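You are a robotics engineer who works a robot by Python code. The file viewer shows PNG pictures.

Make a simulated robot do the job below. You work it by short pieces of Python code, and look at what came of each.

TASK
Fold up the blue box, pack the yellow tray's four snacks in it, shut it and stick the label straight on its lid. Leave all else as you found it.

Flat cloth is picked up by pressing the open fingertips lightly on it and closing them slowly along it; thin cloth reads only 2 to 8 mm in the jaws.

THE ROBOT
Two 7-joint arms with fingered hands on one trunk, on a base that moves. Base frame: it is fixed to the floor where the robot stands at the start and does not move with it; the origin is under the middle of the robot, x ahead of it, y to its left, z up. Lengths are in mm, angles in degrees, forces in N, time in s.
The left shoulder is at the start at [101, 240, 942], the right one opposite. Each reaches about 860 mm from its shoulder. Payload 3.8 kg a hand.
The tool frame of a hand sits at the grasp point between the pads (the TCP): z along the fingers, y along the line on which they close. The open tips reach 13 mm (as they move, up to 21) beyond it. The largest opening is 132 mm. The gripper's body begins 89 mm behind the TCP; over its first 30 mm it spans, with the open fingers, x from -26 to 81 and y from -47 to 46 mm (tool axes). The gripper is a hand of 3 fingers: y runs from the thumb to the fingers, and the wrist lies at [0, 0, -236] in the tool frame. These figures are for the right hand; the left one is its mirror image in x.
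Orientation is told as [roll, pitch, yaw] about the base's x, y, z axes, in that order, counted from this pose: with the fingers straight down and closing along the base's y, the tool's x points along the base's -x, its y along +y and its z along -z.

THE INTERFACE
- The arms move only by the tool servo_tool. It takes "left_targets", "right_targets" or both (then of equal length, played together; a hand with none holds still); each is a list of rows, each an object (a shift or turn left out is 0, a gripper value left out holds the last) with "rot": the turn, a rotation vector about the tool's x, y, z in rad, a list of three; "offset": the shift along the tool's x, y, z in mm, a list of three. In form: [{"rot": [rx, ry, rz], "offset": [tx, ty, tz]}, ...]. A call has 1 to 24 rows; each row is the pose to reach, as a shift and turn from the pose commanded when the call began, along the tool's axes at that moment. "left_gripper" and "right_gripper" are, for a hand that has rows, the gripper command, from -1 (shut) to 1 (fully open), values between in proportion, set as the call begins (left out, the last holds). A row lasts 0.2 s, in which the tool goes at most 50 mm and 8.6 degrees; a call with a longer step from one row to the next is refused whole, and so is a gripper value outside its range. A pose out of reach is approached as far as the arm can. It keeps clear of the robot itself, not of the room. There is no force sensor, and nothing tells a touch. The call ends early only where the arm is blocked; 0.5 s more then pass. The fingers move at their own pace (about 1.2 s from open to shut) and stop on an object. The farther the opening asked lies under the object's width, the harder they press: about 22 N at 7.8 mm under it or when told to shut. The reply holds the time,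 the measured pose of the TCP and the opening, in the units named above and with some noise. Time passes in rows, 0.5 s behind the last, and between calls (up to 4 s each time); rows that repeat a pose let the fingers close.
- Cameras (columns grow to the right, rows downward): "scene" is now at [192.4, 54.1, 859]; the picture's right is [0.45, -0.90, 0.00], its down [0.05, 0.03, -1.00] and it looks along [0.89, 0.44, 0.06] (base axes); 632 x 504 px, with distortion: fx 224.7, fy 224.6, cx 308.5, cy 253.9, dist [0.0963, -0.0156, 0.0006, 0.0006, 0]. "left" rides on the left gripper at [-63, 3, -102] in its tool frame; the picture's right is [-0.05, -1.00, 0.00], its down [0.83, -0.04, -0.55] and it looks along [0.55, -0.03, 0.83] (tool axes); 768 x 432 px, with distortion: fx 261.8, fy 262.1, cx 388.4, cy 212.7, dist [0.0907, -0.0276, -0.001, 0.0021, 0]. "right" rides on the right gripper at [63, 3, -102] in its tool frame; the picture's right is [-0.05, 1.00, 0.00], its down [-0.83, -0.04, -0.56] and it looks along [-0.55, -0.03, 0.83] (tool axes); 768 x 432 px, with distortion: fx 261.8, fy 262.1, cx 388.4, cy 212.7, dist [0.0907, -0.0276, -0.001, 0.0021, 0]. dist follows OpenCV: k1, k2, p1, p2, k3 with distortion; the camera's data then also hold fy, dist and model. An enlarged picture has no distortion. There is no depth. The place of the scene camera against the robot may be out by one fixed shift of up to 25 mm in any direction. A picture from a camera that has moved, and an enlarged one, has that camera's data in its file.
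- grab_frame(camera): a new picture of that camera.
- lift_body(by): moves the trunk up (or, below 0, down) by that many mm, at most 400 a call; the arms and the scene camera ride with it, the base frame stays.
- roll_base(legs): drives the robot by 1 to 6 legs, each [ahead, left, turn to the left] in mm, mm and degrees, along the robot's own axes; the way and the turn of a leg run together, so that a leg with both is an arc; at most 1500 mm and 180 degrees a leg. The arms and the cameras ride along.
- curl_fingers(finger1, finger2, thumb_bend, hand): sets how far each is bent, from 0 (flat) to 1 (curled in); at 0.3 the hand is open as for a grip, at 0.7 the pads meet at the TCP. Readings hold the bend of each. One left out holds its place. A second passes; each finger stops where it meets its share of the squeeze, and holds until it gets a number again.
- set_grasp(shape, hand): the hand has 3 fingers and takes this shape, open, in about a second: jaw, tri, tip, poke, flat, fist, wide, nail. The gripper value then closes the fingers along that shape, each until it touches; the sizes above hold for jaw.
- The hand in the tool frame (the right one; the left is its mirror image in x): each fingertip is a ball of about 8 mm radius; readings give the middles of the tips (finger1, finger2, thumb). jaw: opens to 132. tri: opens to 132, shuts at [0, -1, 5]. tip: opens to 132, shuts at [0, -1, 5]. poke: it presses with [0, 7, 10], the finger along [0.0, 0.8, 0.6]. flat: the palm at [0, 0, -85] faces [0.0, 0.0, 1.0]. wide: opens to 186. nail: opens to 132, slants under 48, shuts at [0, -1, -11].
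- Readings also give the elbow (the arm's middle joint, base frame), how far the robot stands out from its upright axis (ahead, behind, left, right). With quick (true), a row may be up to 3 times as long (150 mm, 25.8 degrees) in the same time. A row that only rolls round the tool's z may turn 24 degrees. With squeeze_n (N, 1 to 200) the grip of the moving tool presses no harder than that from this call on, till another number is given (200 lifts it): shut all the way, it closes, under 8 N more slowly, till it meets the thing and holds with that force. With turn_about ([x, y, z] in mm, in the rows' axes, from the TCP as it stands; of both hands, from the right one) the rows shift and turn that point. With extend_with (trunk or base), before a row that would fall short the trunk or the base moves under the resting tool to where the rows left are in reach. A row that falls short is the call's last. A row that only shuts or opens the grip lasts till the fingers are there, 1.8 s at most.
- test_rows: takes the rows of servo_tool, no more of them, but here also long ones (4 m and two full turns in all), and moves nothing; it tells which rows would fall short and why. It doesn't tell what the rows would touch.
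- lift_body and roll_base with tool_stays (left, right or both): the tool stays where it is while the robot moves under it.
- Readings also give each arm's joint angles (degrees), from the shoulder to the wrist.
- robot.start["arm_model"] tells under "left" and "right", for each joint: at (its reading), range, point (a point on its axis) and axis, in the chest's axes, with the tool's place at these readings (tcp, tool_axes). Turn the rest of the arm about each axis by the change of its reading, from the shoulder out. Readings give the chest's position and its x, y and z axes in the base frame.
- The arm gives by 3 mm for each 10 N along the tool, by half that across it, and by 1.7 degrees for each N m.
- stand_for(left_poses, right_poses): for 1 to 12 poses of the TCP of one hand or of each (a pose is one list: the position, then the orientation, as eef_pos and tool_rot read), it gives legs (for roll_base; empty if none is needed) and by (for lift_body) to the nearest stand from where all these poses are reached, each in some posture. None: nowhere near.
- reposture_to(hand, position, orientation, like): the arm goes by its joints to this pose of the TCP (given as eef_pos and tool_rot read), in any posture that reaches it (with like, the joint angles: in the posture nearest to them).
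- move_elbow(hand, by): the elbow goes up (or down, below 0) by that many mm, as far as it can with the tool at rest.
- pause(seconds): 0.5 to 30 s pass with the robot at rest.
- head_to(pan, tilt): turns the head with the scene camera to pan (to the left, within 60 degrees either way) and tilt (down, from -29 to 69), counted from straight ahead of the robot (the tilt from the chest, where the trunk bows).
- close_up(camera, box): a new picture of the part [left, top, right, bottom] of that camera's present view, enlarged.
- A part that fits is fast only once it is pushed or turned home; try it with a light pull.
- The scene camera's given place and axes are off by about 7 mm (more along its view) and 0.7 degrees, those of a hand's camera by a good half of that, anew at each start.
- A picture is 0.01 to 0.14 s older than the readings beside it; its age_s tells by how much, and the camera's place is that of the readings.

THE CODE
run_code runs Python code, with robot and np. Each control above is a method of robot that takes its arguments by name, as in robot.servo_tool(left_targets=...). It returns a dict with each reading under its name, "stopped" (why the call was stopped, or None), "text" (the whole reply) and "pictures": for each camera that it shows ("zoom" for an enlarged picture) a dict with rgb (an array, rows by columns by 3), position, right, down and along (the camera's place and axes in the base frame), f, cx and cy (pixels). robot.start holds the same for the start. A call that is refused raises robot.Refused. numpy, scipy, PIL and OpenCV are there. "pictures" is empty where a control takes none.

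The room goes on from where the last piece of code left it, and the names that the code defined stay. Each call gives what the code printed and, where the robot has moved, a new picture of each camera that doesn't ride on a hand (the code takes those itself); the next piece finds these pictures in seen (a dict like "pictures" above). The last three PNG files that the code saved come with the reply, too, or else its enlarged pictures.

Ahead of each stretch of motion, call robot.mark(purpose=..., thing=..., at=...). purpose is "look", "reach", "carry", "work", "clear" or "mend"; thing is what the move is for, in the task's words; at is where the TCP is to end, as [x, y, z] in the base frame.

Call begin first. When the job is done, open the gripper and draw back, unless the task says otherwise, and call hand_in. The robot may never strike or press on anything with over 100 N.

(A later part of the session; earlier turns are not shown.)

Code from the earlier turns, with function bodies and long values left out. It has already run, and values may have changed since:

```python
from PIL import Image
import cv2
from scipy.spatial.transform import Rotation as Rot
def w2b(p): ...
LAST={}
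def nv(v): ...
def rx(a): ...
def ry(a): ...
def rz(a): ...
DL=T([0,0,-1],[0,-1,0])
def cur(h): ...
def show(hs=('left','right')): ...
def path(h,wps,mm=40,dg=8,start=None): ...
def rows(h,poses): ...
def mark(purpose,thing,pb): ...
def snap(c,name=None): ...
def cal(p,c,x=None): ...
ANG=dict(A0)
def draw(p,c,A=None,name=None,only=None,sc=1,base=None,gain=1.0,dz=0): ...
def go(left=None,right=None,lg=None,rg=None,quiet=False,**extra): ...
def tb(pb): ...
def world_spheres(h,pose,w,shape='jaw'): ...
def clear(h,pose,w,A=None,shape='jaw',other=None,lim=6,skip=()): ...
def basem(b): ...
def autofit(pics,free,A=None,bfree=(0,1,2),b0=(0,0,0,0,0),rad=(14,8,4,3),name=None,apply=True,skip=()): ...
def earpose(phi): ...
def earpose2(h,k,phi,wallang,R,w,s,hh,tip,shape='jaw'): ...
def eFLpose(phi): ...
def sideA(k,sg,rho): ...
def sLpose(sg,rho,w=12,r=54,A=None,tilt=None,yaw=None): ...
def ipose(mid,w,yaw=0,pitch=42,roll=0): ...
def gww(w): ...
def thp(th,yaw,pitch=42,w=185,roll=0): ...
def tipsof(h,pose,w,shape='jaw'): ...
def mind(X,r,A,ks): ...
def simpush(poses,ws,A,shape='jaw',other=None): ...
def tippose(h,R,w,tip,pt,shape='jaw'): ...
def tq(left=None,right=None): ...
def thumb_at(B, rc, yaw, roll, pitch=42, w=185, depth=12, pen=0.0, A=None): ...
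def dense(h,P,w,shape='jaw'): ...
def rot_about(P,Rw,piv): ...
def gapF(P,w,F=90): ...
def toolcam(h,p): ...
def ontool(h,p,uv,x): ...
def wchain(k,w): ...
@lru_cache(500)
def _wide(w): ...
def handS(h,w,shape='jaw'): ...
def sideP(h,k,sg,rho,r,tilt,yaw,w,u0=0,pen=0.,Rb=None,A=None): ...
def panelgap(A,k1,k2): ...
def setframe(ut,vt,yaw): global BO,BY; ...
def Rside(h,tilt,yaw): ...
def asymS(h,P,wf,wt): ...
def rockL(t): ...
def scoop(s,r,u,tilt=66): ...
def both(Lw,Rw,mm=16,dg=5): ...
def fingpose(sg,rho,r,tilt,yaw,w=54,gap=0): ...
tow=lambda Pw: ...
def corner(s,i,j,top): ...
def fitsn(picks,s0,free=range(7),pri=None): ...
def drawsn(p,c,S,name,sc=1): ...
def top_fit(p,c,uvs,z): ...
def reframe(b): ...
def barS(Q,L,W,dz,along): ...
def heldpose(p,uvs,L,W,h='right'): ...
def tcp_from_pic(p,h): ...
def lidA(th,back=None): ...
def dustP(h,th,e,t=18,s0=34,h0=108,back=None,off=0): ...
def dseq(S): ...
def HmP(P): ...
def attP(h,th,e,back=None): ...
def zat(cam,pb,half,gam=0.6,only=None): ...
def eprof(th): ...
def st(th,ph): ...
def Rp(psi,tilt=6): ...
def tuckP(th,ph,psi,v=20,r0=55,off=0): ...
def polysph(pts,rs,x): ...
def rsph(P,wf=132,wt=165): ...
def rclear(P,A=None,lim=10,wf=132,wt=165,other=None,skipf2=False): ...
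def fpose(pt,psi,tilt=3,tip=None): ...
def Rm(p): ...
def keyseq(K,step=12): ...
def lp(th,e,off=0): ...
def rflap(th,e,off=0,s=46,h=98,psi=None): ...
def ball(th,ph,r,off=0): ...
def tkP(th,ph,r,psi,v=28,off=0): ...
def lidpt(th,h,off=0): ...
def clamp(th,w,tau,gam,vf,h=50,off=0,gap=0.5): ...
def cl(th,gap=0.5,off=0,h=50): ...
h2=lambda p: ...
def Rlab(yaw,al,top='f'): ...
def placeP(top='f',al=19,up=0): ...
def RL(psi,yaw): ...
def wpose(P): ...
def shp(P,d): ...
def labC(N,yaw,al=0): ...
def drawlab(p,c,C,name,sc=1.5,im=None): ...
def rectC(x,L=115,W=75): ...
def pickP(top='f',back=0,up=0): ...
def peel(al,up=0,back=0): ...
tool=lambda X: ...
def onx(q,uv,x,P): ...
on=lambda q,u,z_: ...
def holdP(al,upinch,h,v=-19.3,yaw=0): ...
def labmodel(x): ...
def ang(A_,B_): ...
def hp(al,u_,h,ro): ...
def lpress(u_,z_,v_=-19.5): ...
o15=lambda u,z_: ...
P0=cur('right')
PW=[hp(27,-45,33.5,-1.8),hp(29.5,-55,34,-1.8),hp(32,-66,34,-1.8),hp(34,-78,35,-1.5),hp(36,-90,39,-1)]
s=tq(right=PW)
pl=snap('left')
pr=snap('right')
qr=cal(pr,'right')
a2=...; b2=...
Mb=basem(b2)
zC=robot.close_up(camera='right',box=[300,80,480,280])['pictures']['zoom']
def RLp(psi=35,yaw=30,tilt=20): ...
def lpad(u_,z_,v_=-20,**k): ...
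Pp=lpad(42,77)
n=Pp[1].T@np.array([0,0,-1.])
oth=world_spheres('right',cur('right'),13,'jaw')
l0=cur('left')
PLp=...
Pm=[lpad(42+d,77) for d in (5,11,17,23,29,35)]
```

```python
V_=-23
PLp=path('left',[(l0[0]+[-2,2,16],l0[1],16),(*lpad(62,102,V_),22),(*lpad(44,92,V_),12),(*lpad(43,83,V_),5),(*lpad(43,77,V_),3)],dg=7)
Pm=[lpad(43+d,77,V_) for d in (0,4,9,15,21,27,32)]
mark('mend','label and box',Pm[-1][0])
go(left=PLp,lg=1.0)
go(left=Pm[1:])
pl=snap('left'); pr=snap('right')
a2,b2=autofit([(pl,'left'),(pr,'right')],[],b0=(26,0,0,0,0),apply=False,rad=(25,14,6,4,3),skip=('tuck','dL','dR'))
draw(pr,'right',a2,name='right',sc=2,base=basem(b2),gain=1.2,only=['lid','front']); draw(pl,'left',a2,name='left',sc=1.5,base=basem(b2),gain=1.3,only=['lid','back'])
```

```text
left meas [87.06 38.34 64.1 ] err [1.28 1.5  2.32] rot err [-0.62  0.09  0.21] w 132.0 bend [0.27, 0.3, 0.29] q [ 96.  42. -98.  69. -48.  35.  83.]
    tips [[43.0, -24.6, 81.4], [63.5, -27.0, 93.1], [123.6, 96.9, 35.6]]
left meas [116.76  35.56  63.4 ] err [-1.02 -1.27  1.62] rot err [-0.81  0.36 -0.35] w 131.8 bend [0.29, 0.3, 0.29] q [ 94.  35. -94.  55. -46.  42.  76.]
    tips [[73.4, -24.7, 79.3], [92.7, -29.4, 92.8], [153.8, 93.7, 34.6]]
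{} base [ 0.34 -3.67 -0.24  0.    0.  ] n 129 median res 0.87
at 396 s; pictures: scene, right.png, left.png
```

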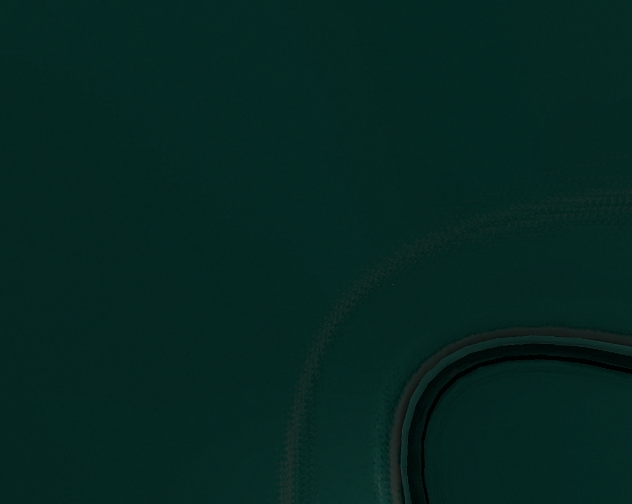

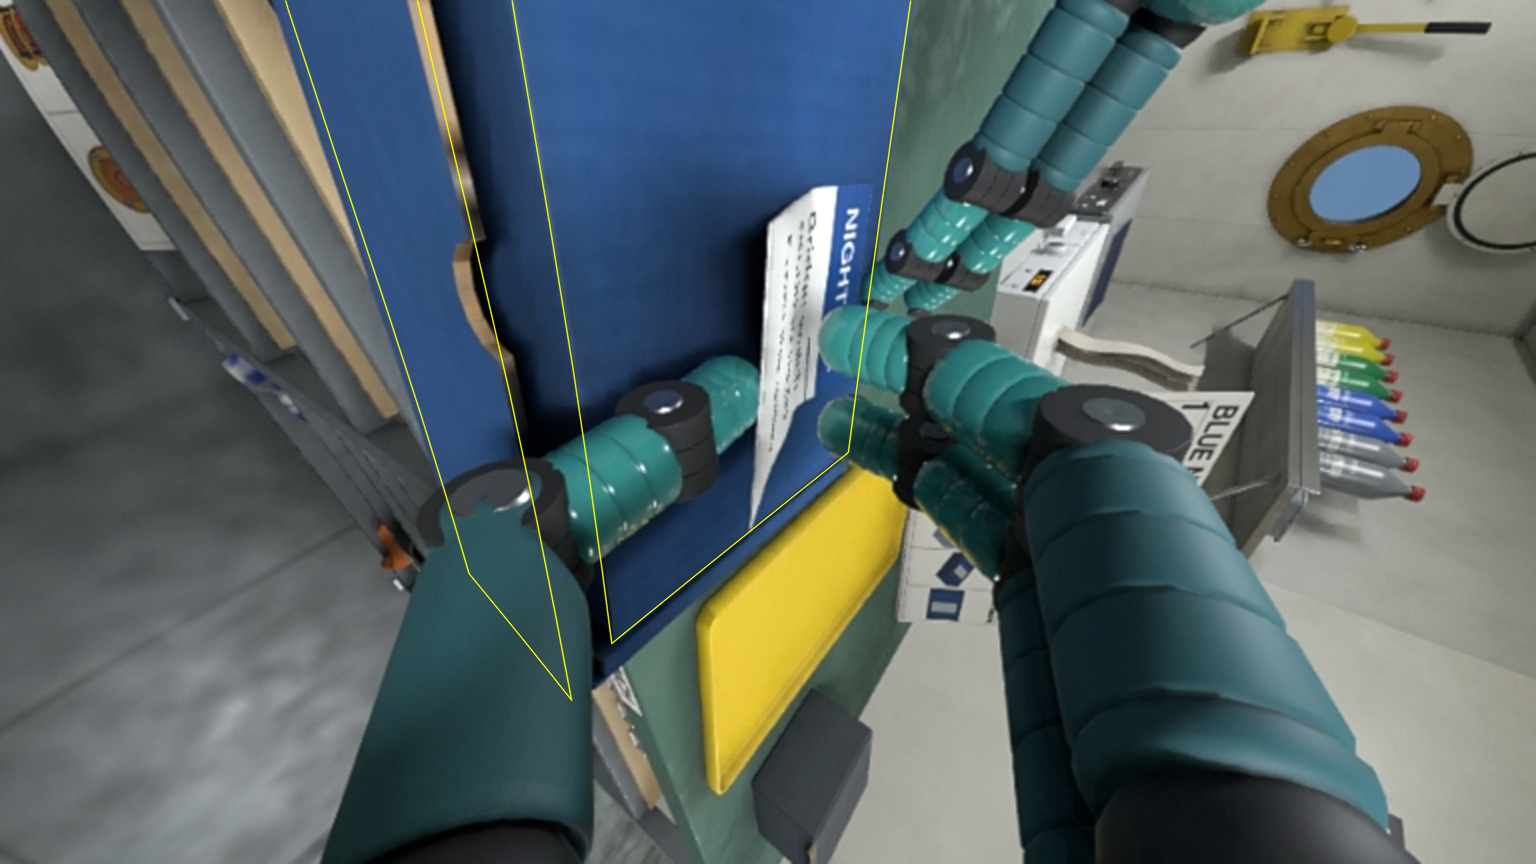

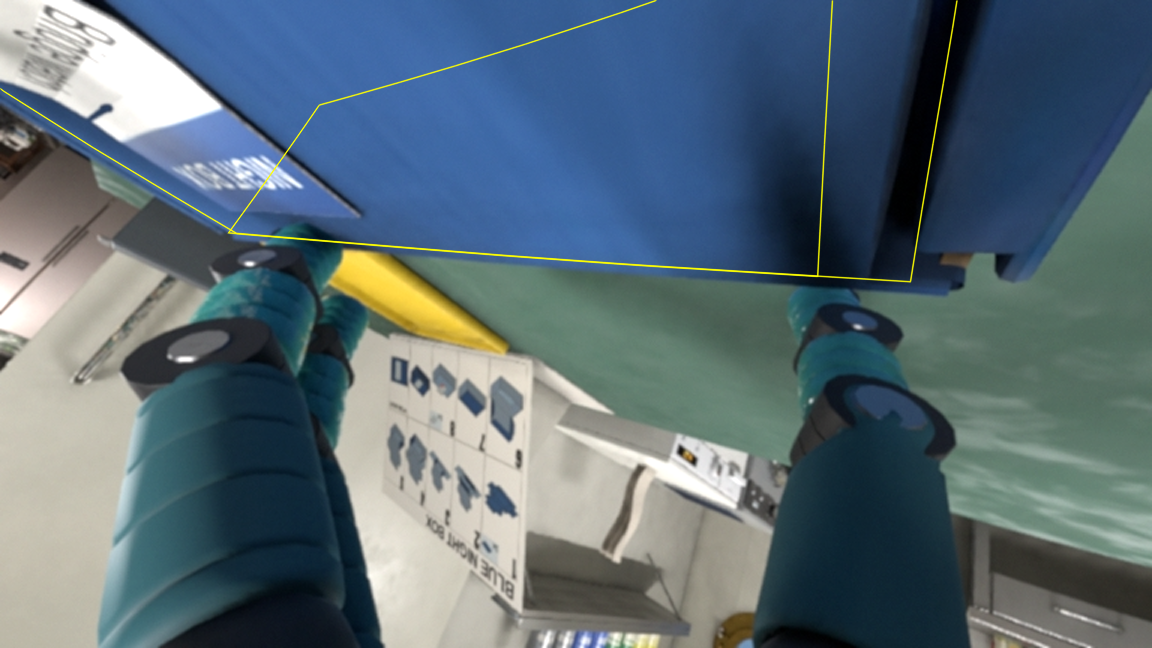

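```python
zC=robot.close_up(camera='right',box=[320,160,448,232])['pictures']['zoom']
Image.fromarray(cv2.resize(np.clip((zC['rgb']/255.)**0.7*255,0,255).astype(np.uint8),None,fx=2,fy=2,interpolation=cv2.INTER_CUBIC)).save('zC.png')
pl=snap('left'); Image.fromarray(cv2.resize(pl['rgb'],None,fx=1.5,fy=1.5,interpolation=cv2.INTER_CUBIC)).save('left.png')
show(); print(LAST['right_fingertips'],LAST['right_bend'],w2b(np.array(LAST['right_elbow'])))
for w in (13,36,60,80,100,132,160,186):
    S_,tag=handS('right',w,'jaw'); t_=S_[tag=='th_tip']; d=t_[-1,:3]-t_[0,:3]; print(w,t_[-1,:3].round(1),round(np.degrees(np.arctan2(d[1],d[2]))))
```

```text
left meas [116.76  35.56  63.4 ] err [-1.02 -1.27  1.62] rot err [-0.81  0.36 -0.35] w 131.8 bend [0.29, 0.3, 0.29] q [ 94.  35. -94.  55. -46.  42.  76.]
    tips [[73.4, -24.7, 79.3], [92.7, -29.4, 92.8], [153.8, 93.7, 34.6]]
right meas [-38.51 -23.74 114.5 ] err [-1.32  0.14 -1.66] rot err [-0.12  0.17  0.13] w 12.4 bend [0.66, 0.67, 0.66] q [  35.  -10.  -29.  119.  -31. -101.   26.]
    tips [[-26.8, -10.4, 121.7], [-23.5, -33.7, 123.3], [-44.2, -24.9, 99.7]]
[[11.6, 13.9, 6.4], [-12.0, 14.9, 5.9], [-0.1, -15.4, 4.1]] [0.66, 0.67, 0.66] [-333.69 -213.32   28.2 ]
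13 [  0.  -15.5   4.7] 34
36 [  0.  -27.    4.7] 31
60 [  0.  -39.    4.7] 25
80 [  0.  -49.    4.7] 19
100 [  0.  -59.    4.7] 13
132 [  0.  -75.    4.7] 3
160 [  0.  -89.2  -4.2] -12
186 [   0.  -102.6  -16. ] -26
at 396 s; pictures: zC.png, left.png
```

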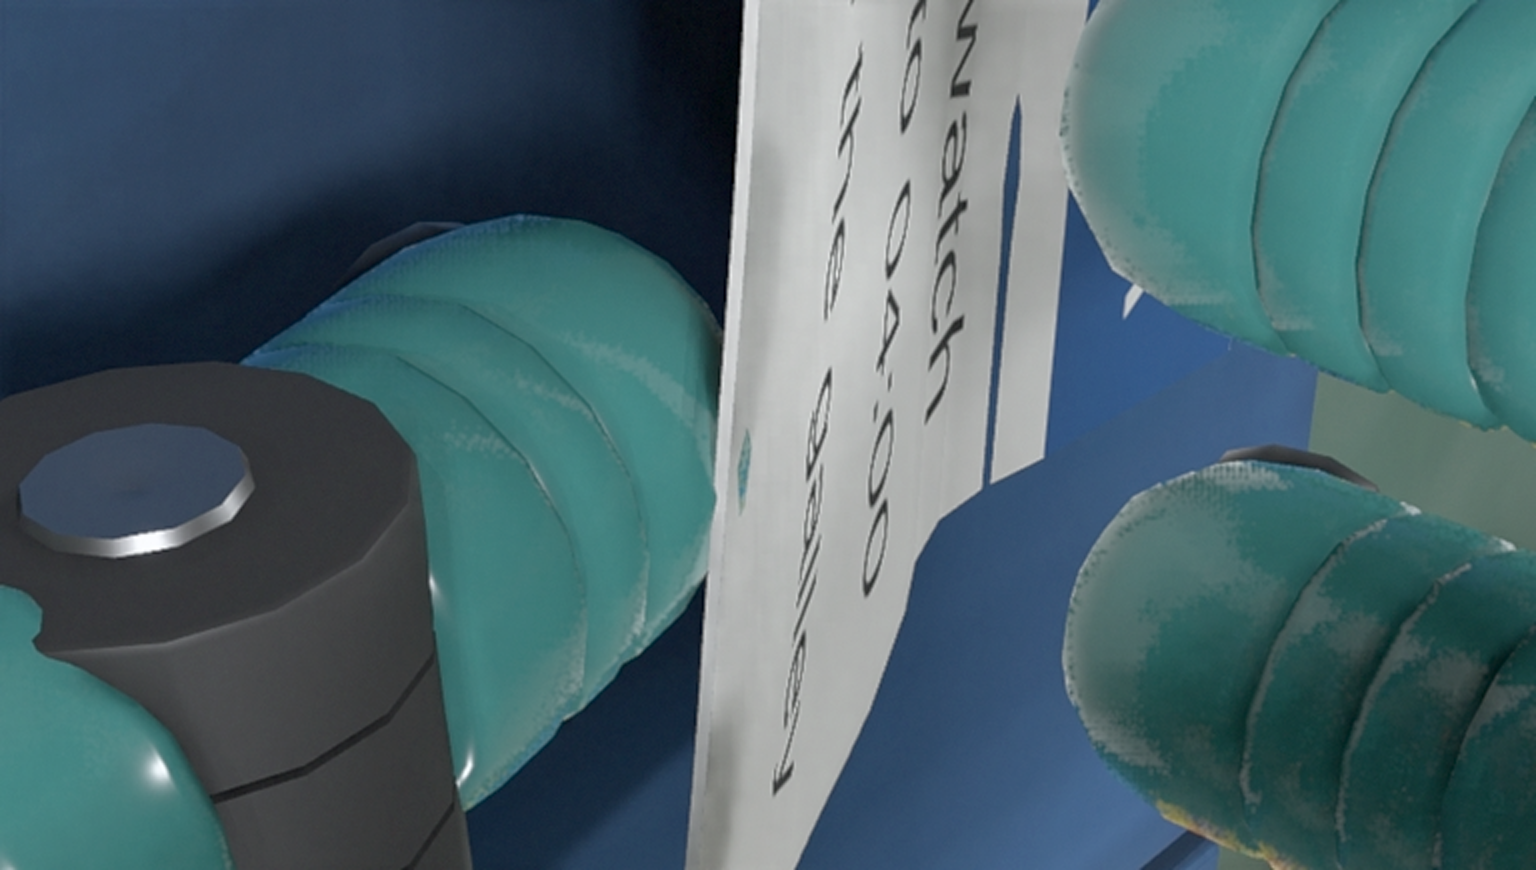

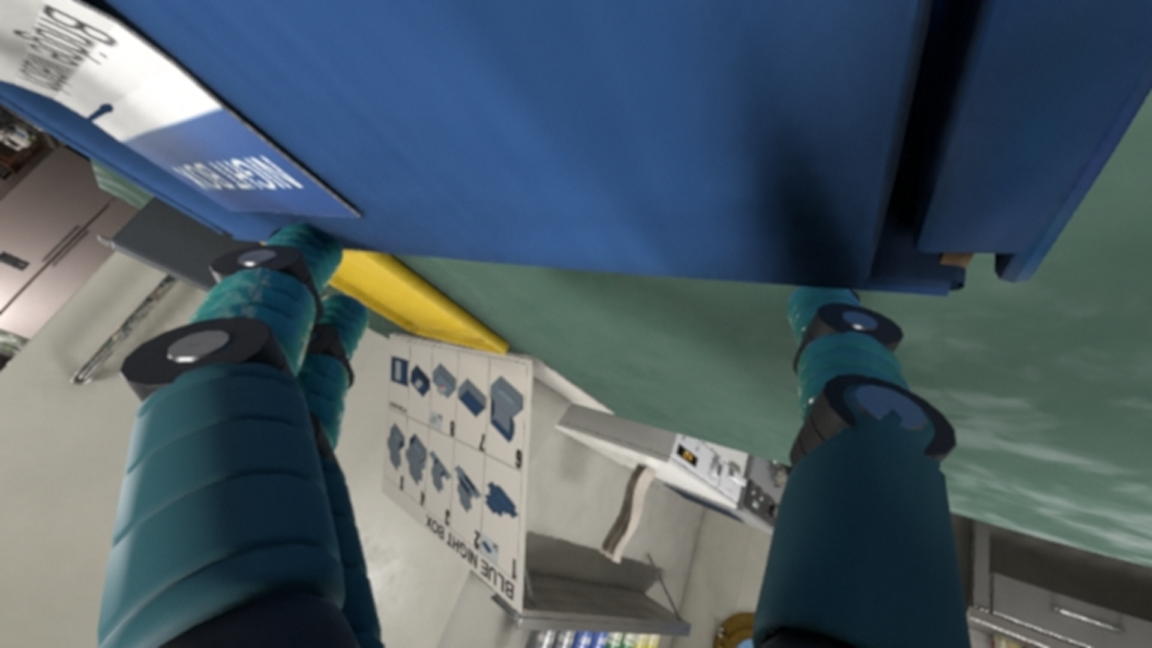

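```python
PLp=path('left',[(*lpad(73,88,V_),11),(*lpad(47,89,V_),14),(*lpad(45,81,V_),8),(*lpad(45,75.5,V_),3)])
r0=cur('right'); TH0=r0[0]+r0[1]@np.array([0,-15.4,4.4]); print(TH0)
Rb=r0[1]; axis=Rb[:,0]
def thP(dal,d,w):
    R=Rot.from_rotvec(axis*np.radians(dal)).as_matrix()@Rb
    return (TH0+np.array(d,float)-R@np.array([0,-(w/2+9),4.6]),R)
print(thP(20,(0,0,0),13)[1][:,2],Rb[:,2])
ul=nv(np.array([Rb[0,2],Rb[1,2],0])); print(ul)
STEPS=[(3,(2,0,-1),24),(6,(2,0,-2),36),(12,(0,0,-4),40),(18,(-3,0,-6),40),(24,(-7,0,-8),40),(29,(-12,0,-9),40),(32,(-17,0,-9),40),(34,(-22,0,-9),40)]
PRp=[thP(*s_) for s_ in STEPS]; oth=world_spheres('left',PLp[-1],132,'jaw')
for s_,q in zip(STEPS,PRp): print(s_,tipsof('right',q,s_[2]),clear('right',q,s_[2],other=oth,lim=20))
print(tq(left=PLp)); print(robot.test_rows(right_targets=rows('right',PRp))['text'][:400])
```

```text
[-42.61 -24.84 101.12]
[ 0.56  0.06 -0.83] [ 0.8   0.09 -0.59]
[0.99 0.12 0.  ]
(3, (2, 0, -1), 24) {'f1_tip': [-16.5, -9.1, 131.7], 'f2_tip': [-13.5, -32.9, 132.1], 'th_tip': [-40.5, -24.8, 100.1]} {'lid:th': 19, 'lid:th_tip': 17}
(6, (2, 0, -2), 36) {'f1_tip': [-7.0, -7.7, 138.2], 'f2_tip': [-3.9, -31.5, 138.6], 'th_tip': [-40.5, -24.8, 99.1]} {'lid:th': 19, 'lid:th_tip': 16}
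(12, (0, 0, -4), 40) {'f1_tip': [-2.1, -6.9, 135.0], 'f2_tip': [0.9, -30.7, 135.4], 'th_tip': [-42.5, -24.8, 97.0]} {'lid:th': 20, 'lid:th_tip': 14}
(18, (-3, 0, -6), 40) {'f1_tip': [-1.4, -6.5, 128.3], 'f2_tip': [1.7, -30.3, 128.7], 'th_tip': [-45.5, -24.8, 95.0]} {'lid:th': 20, 'lid:th_tip': 12, 'tuck:th_tip': 19}
(24, (-7, 0, -8), 40) {'f1_tip': [-2.2, -6.1, 121.3], 'f2_tip': [0.9, -29.9, 121.7], 'th_tip': [-49.6, -24.8, 93.0]} {'lid:th': 20, 'lid:th_tip': 10, 'tuck:th_tip': 17}
(29, (-12, 0, -9), 40) {'f1_tip': [-4.9, -5.9, 115.9], 'f2_tip': [-1.8, -29.7, 116.3], 'th_tip': [-54.6, -24.8, 92.0]} {'lid:th_tip': 9, 'tuck:th_tip': 13}
(32, (-17, 0, -9), 40) {'f1_tip': [-8.7, -5.8, 113.2], 'f2_tip': [-5.7, -29.6, 113.6], 'th_tip': [-59.6, -24.8, 92.0]} {'front:th_tip': 19, 'lid:th_tip': 9, 'tuck:th_tip': 11}
(34, (-22, 0, -9), 40) {'f1_tip': [-13.0, -5.7, 111.3], 'f2_tip': [-10.0, -29.5, 111.7], 'th_tip': [-64.6, -24.8, 92.0]} {'front:th_tip': 15, 'lid:th_tip': 9, 'tuck:th_tip': 10}
every row is in reach
every row is in reach
right fingertips at the last pose, as now bent (base frame): [[544.0, 321.0, 984.0], [538.0, 298.0, 985.0], [514.0, 315.0, 976.0]]
at 396 s; pictures: scene
```

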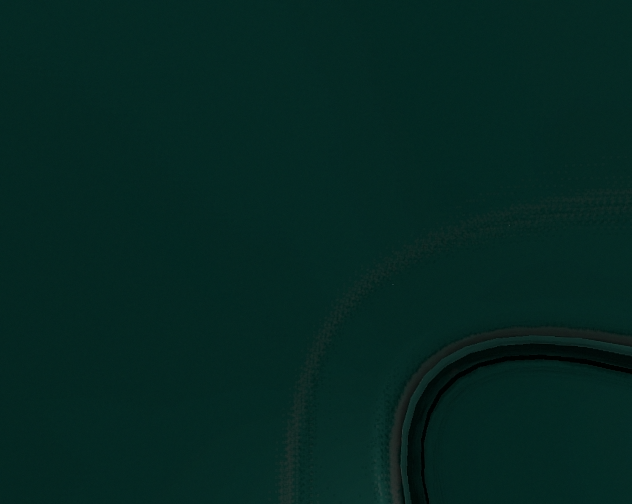

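```python
show()
pr=snap('right'); pl=snap('left')
from PIL import Image
Image.fromarray(pr['rgb']).resize((1536,864),Image.LANCZOS).save('r.png')
Image.fromarray(pl['rgb']).resize((1536,864),Image.LANCZOS).save('l.png')
print(len(PLp),len(PRp))
```

```text
left meas [116.76  35.56  63.4 ] err [-1.02 -1.27  1.62] rot err [-0.81  0.36 -0.35] w 131.8 bend [0.29, 0.3, 0.29] q [ 94.  35. -94.  55. -46.  42.  76.]
    tips [[73.4, -24.7, 79.3], [92.7, -29.4, 92.8], [153.8, 93.7, 34.6]]
right meas [-38.51 -23.74 114.5 ] err [-1.32  0.14 -1.66] rot err [-0.12  0.17  0.13] w 12.4 bend [0.66, 0.67, 0.66] q [  35.  -10.  -29.  119.  -31. -101.   26.]
    tips [[-26.8, -10.4, 121.7], [-23.5, -33.7, 123.3], [-44.2, -24.9, 99.7]]
8 8
at 396 s; pictures: left.png, r.png, l.png
```

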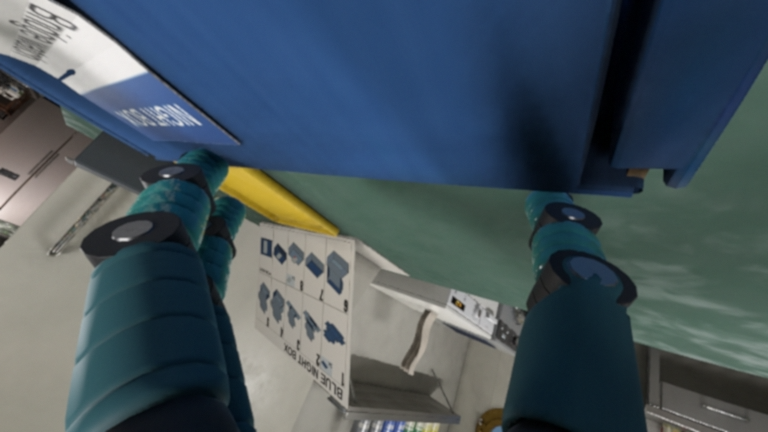

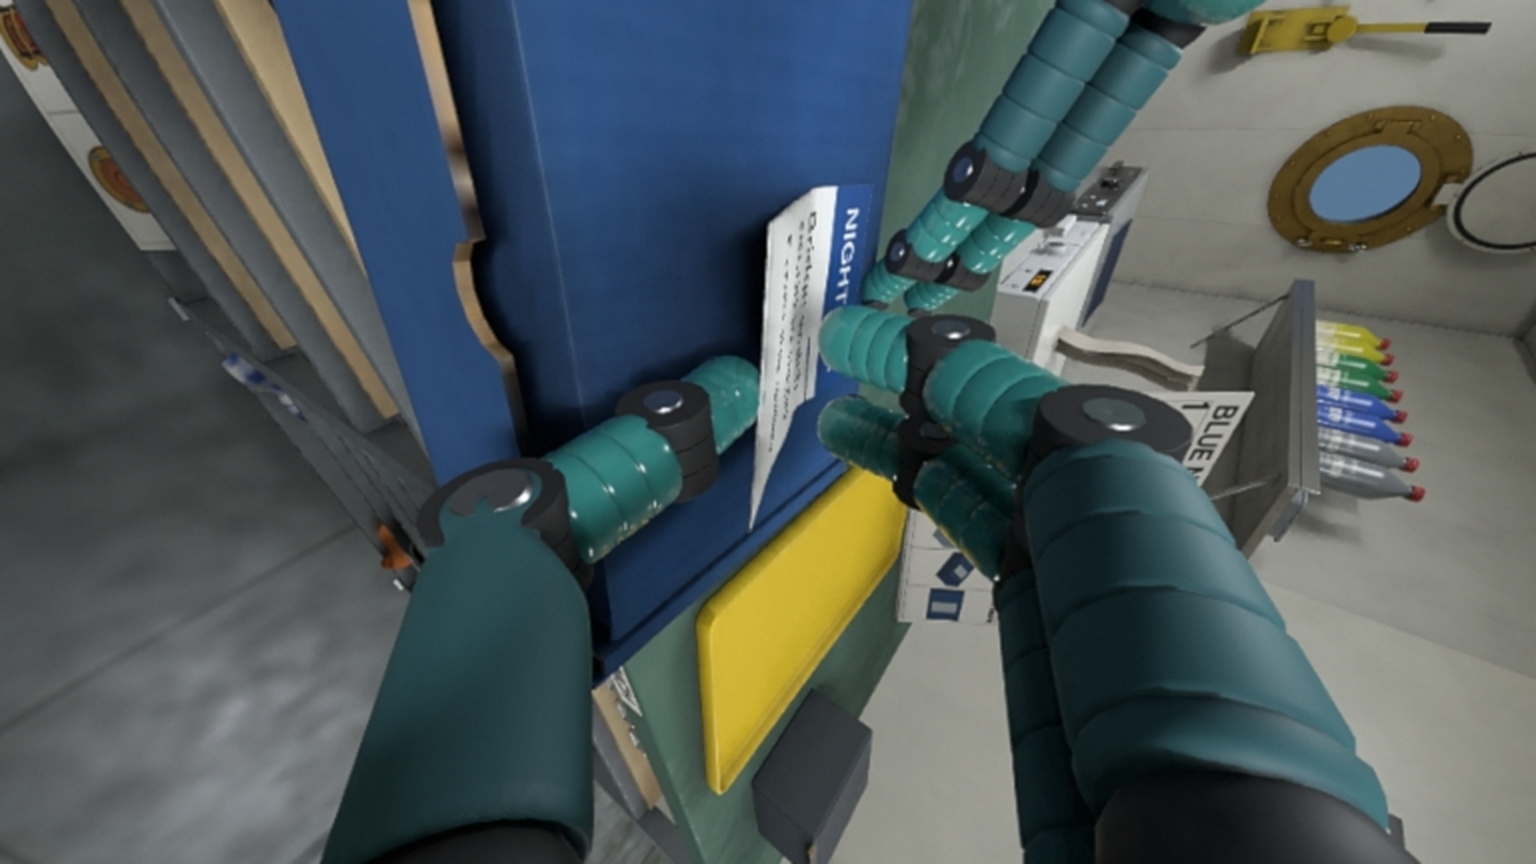

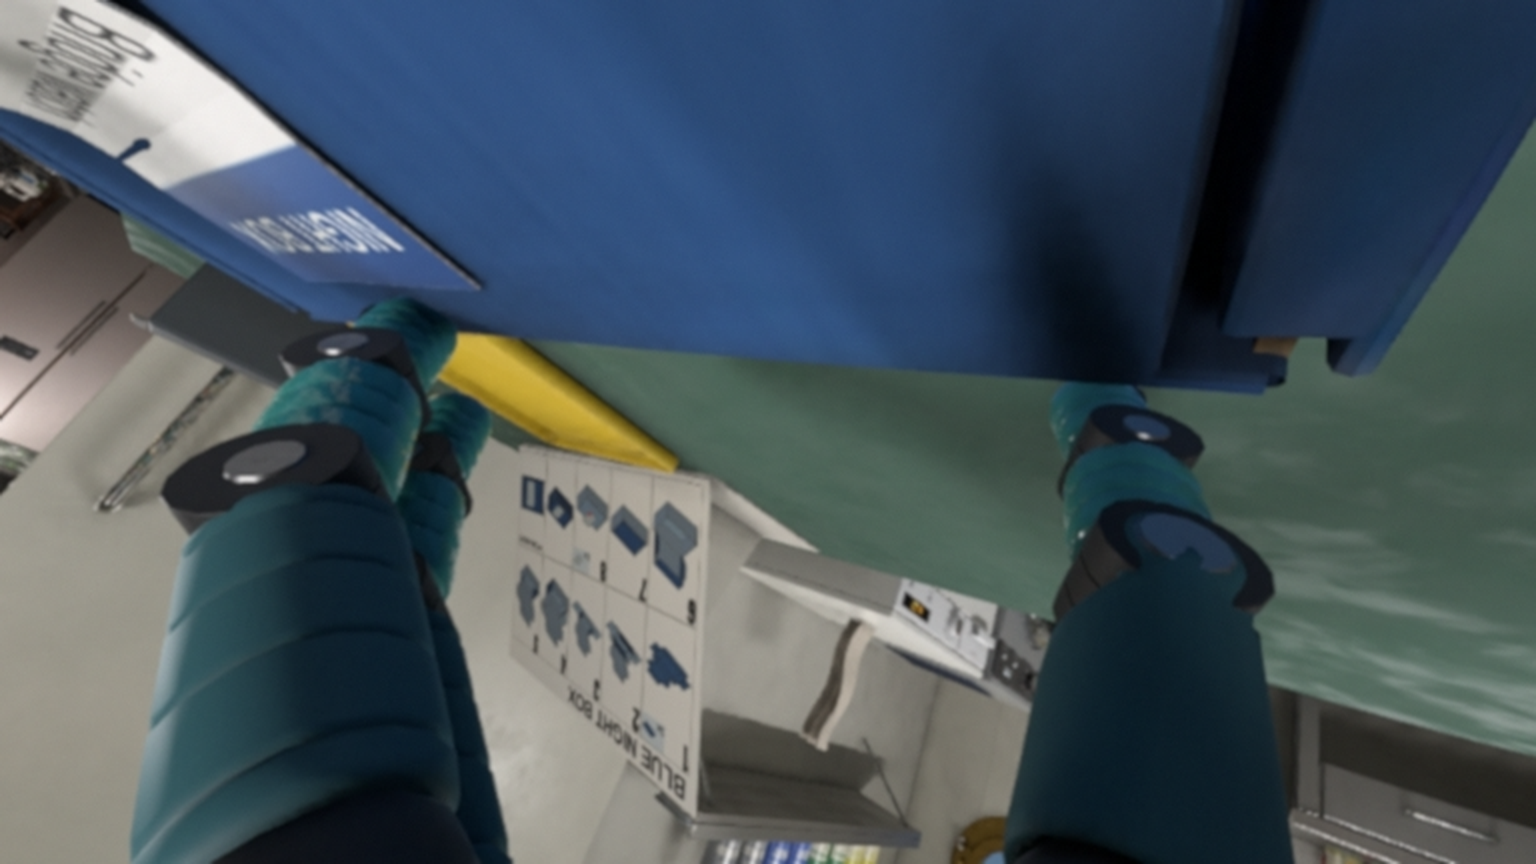

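```python
for nm,P,h,w,sh in (('PLp',PLp,'left',132,'jaw'),('PRp',PRp,'right',40,'wide')):
    print(nm)
    for p_ in P:
        try:
            t=tipsof(h,p_,w) 
            print(np.round(p_[0],1), np.round(np.array(t),1).tolist())
        except Exception as e:
            print(e, p_); break
import dis
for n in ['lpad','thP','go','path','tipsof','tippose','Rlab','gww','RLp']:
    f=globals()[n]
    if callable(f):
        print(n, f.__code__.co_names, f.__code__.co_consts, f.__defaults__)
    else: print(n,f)
```

```text
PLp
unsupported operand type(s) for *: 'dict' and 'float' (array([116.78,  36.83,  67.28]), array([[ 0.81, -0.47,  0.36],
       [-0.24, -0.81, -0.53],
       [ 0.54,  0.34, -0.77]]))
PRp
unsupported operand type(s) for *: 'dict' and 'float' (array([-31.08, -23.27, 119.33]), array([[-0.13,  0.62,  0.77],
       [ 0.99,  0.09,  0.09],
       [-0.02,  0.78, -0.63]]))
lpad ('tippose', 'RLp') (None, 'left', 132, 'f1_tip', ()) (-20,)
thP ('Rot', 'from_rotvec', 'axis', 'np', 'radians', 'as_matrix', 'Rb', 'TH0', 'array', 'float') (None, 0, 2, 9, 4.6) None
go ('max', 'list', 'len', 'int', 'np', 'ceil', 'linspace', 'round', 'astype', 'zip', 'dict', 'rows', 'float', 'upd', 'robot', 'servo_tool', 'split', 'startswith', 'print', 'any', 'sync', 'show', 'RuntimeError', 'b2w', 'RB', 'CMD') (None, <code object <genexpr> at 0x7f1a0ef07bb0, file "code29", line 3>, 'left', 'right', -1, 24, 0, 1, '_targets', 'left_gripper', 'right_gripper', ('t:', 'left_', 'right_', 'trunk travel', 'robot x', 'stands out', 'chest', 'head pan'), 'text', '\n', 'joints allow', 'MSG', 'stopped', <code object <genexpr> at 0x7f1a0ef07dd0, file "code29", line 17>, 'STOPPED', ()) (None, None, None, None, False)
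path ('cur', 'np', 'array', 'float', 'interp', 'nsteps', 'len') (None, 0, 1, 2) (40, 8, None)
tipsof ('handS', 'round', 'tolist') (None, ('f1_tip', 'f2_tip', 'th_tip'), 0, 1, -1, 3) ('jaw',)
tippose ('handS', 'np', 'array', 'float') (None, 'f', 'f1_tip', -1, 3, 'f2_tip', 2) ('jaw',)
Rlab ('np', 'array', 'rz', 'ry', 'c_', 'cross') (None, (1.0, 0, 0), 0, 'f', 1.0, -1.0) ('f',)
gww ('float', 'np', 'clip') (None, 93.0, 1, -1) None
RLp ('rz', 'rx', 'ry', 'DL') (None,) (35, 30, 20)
at 396 s; pictures: none, as the robot has not moved
```

```python
import traceback
try: tipsof('left',PLp[0],132)
except Exception: traceback.print_exc()
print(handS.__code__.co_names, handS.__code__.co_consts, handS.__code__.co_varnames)
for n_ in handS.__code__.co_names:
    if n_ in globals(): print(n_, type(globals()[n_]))
```

```text
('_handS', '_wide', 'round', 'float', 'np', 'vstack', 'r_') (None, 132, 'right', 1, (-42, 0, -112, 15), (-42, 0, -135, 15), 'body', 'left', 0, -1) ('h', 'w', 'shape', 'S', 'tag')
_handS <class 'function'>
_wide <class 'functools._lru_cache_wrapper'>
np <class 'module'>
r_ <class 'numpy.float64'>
at 396 s; pictures: none, as the robot has not moved
```

```python
for p_ in PLp: print(tipsof('left',p_,132))
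print()
for p_ in PRp: print(np.round(p_[0],1), np.round(p_[1][:,2],2), tipsof('right',p_,40,'wide'))
print(cur('right')[0], tipsof('right',cur('right'),12.5,'wide'))
print(tq(left=PLp), tq(right=PRp))
```

```text
{'f1_tip': [74.0, -23.0, 82.5], 'f2_tip': [93.4, -28.8, 95.4], 'th_tip': [153.7, 95.4, 38.0]}
{'f1_tip': [73.0, -23.0, 88.0], 'f2_tip': [92.4, -28.8, 100.9], 'th_tip': [152.7, 95.4, 43.5]}
{'f1_tip': [60.0, -23.0, 88.5], 'f2_tip': [79.4, -28.8, 101.4], 'th_tip': [139.7, 95.4, 44.0]}
{'f1_tip': [47.0, -23.0, 89.0], 'f2_tip': [66.4, -28.8, 101.9], 'th_tip': [126.7, 95.4, 44.5]}
{'f1_tip': [46.0, -23.0, 85.0], 'f2_tip': [65.4, -28.8, 97.9], 'th_tip': [125.7, 95.4, 40.5]}
{'f1_tip': [45.0, -23.0, 81.0], 'f2_tip': [64.4, -28.8, 93.9], 'th_tip': [124.7, 95.4, 36.5]}
{'f1_tip': [45.0, -23.0, 78.2], 'f2_tip': [64.4, -28.8, 91.2], 'th_tip': [124.7, 95.4, 33.8]}
{'f1_tip': [45.0, -23.0, 75.5], 'f2_tip': [64.4, -28.8, 88.4], 'th_tip': [124.7, 95.4, 31.0]}

[-31.1 -23.3 119.3] [ 0.77  0.09 -0.63] {'f1_tip': [-11.6, -8.3, 137.9], 'f2_tip': [-8.5, -32.1, 138.3], 'th_tip': [-45.5, -25.6, 93.8]}
[-26.1 -22.6 122.3] [ 0.74  0.08 -0.67] {'f1_tip': [-5.6, -7.5, 139.7], 'f2_tip': [-2.6, -31.3, 140.1], 'th_tip': [-41.9, -25.0, 97.6]}
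[-24.3 -22.1 119.9] [ 0.67  0.07 -0.74] {'f1_tip': [-2.1, -6.9, 135.0], 'f2_tip': [0.9, -30.7, 135.4], 'th_tip': [-42.5, -24.8, 97.0]}
[-25.1 -21.8 115.9] [ 0.58  0.06 -0.81] {'f1_tip': [-1.4, -6.5, 128.3], 'f2_tip': [1.7, -30.3, 128.7], 'th_tip': [-45.5, -24.8, 95.0]}
[-27.  -21.6 111.6] [ 0.5   0.05 -0.87] {'f1_tip': [-2.2, -6.1, 121.3], 'f2_tip': [0.9, -29.9, 121.7], 'th_tip': [-49.6, -24.8, 93.0]}
[-30.5 -21.4 108.5] [ 0.42  0.04 -0.91] {'f1_tip': [-4.9, -5.9, 115.9], 'f2_tip': [-1.8, -29.7, 116.3], 'th_tip': [-54.6, -24.8, 92.0]}
[-34.7 -21.4 107.2] [ 0.37  0.03 -0.93] {'f1_tip': [-8.7, -5.8, 113.2], 'f2_tip': [-5.7, -29.6, 113.6], 'th_tip': [-59.6, -24.8, 92.0]}
[-39.2 -21.3 106.4] [ 0.34  0.03 -0.94] {'f1_tip': [-13.0, -5.7, 111.3], 'f2_tip': [-10.0, -29.5, 111.7], 'th_tip': [-64.6, -24.8, 92.0]}
[-37.19 -23.88 116.16] {'f1_tip': [-26.7, -10.3, 124.7], 'f2_tip': [-23.6, -34.1, 125.1], 'th_tip': [-42.3, -24.8, 101.1]}
every row is in reach every row is in reach
at 396 s; pictures: scene
```

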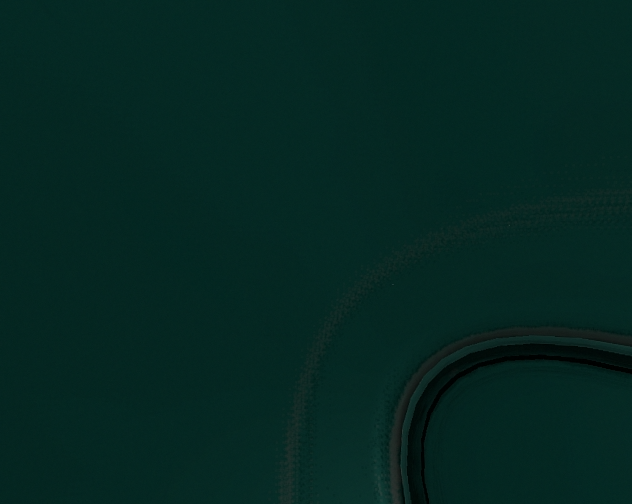

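```python
mark('mend','label',PLp[-1][0])
go(left=PLp)
pr=snap('right'); pl=snap('left')
Image.fromarray(pr['rgb']).resize((1536,864),Image.LANCZOS).save('r.png')
Image.fromarray(pl['rgb']).resize((1536,864),Image.LANCZOS).save('l.png')
```

```text
left meas [89.65 38.55 63.8 ] err [1.86 1.71 3.52] rot err [-0.6   0.19  0.31] w 131.6 bend [0.28, 0.3, 0.29] q [ 96.  41. -98.  68. -48.  35.  82.]
    tips [[45.4, -23.6, 81.3], [66.3, -26.8, 92.9], [126.1, 97.2, 35.3]]
at 398 s; pictures: scene, left.png, r.png, l.png
```

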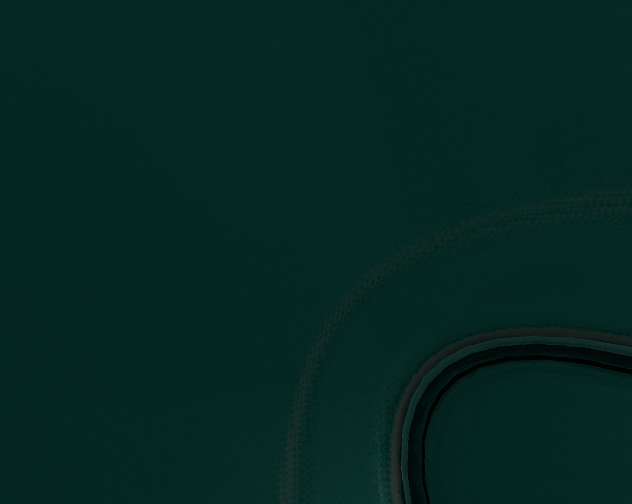

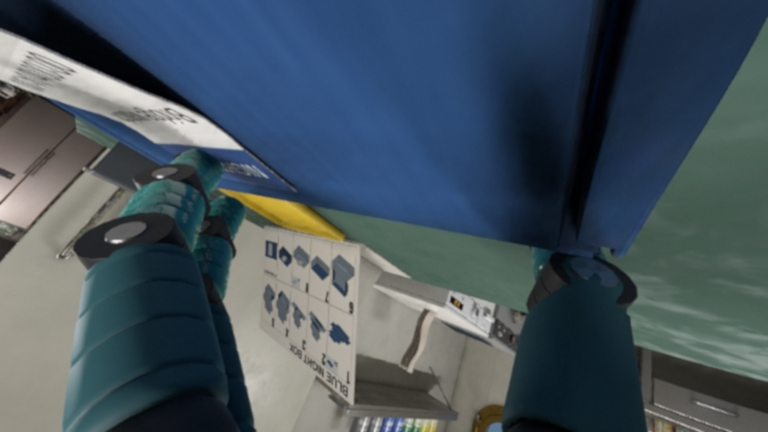

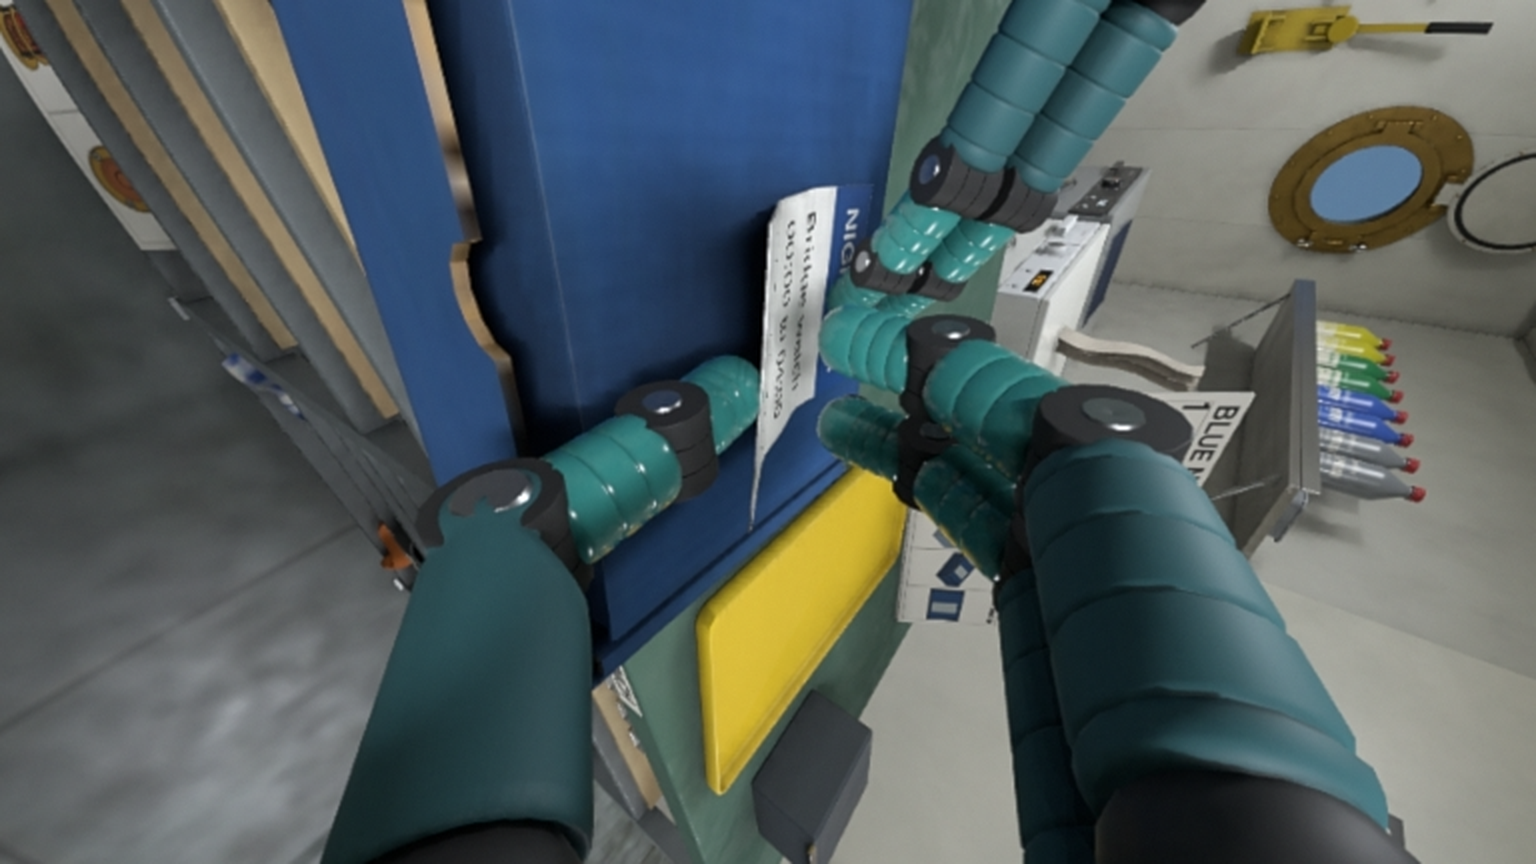

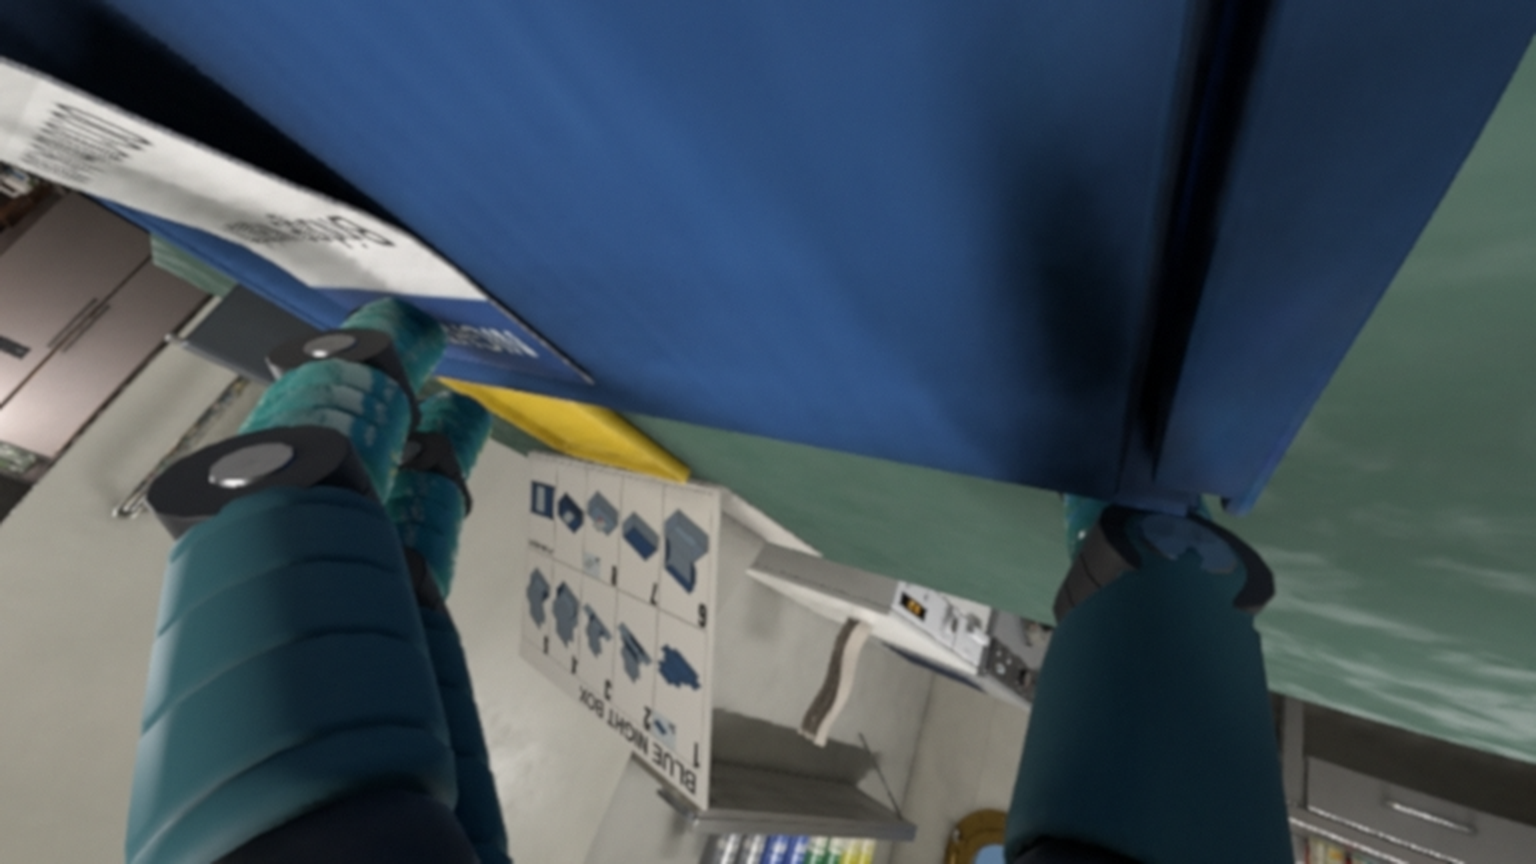

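```python
mark('clear','label',PRp[6][0])
go(right=PRp[:7], rg=gww(40))
show()
pr=snap('right'); pl=snap('left')
Image.fromarray(pr['rgb']).resize((1536,864),Image.LANCZOS).save('r.png')
Image.fromarray(pl['rgb']).resize((1536,864),Image.LANCZOS).save('l.png')
```

```text
right meas [-34.99 -22.01 107.5 ] err [-0.31 -0.65  0.26] rot err [0.08 0.19 0.13] w 39.6 bend [0.58, 0.58, 0.58] q [ 93.  36. -72. 102.  69. -90.  87.]
    tips [[-9.5, -6.5, 113.2], [-6.0, -29.9, 113.3], [-59.7, -25.6, 92.8]]
left meas [88.54 36.64 64.2 ] err [ 0.75 -0.19  3.92] rot err [-0.89  0.38  0.1 ] w 131.8 bend [0.3, 0.3, 0.29] q [ 96.  41. -98.  68. -48.  36.  82.]
    tips [[45.9, -23.3, 80.8], [65.0, -28.5, 93.7], [125.1, 95.0, 35.3]]
right meas [-34.99 -22.01 107.5 ] err [-0.31 -0.65  0.26] rot err [0.08 0.19 0.13] w 39.6 bend [0.58, 0.58, 0.58] q [ 93.  36. -72. 102.  69. -90.  87.]
    tips [[-9.5, -6.5, 113.2], [-6.0, -29.9, 113.3], [-59.7, -25.6, 92.8]]
at 402 s; pictures: scene, left.png, r.png, l.png
```

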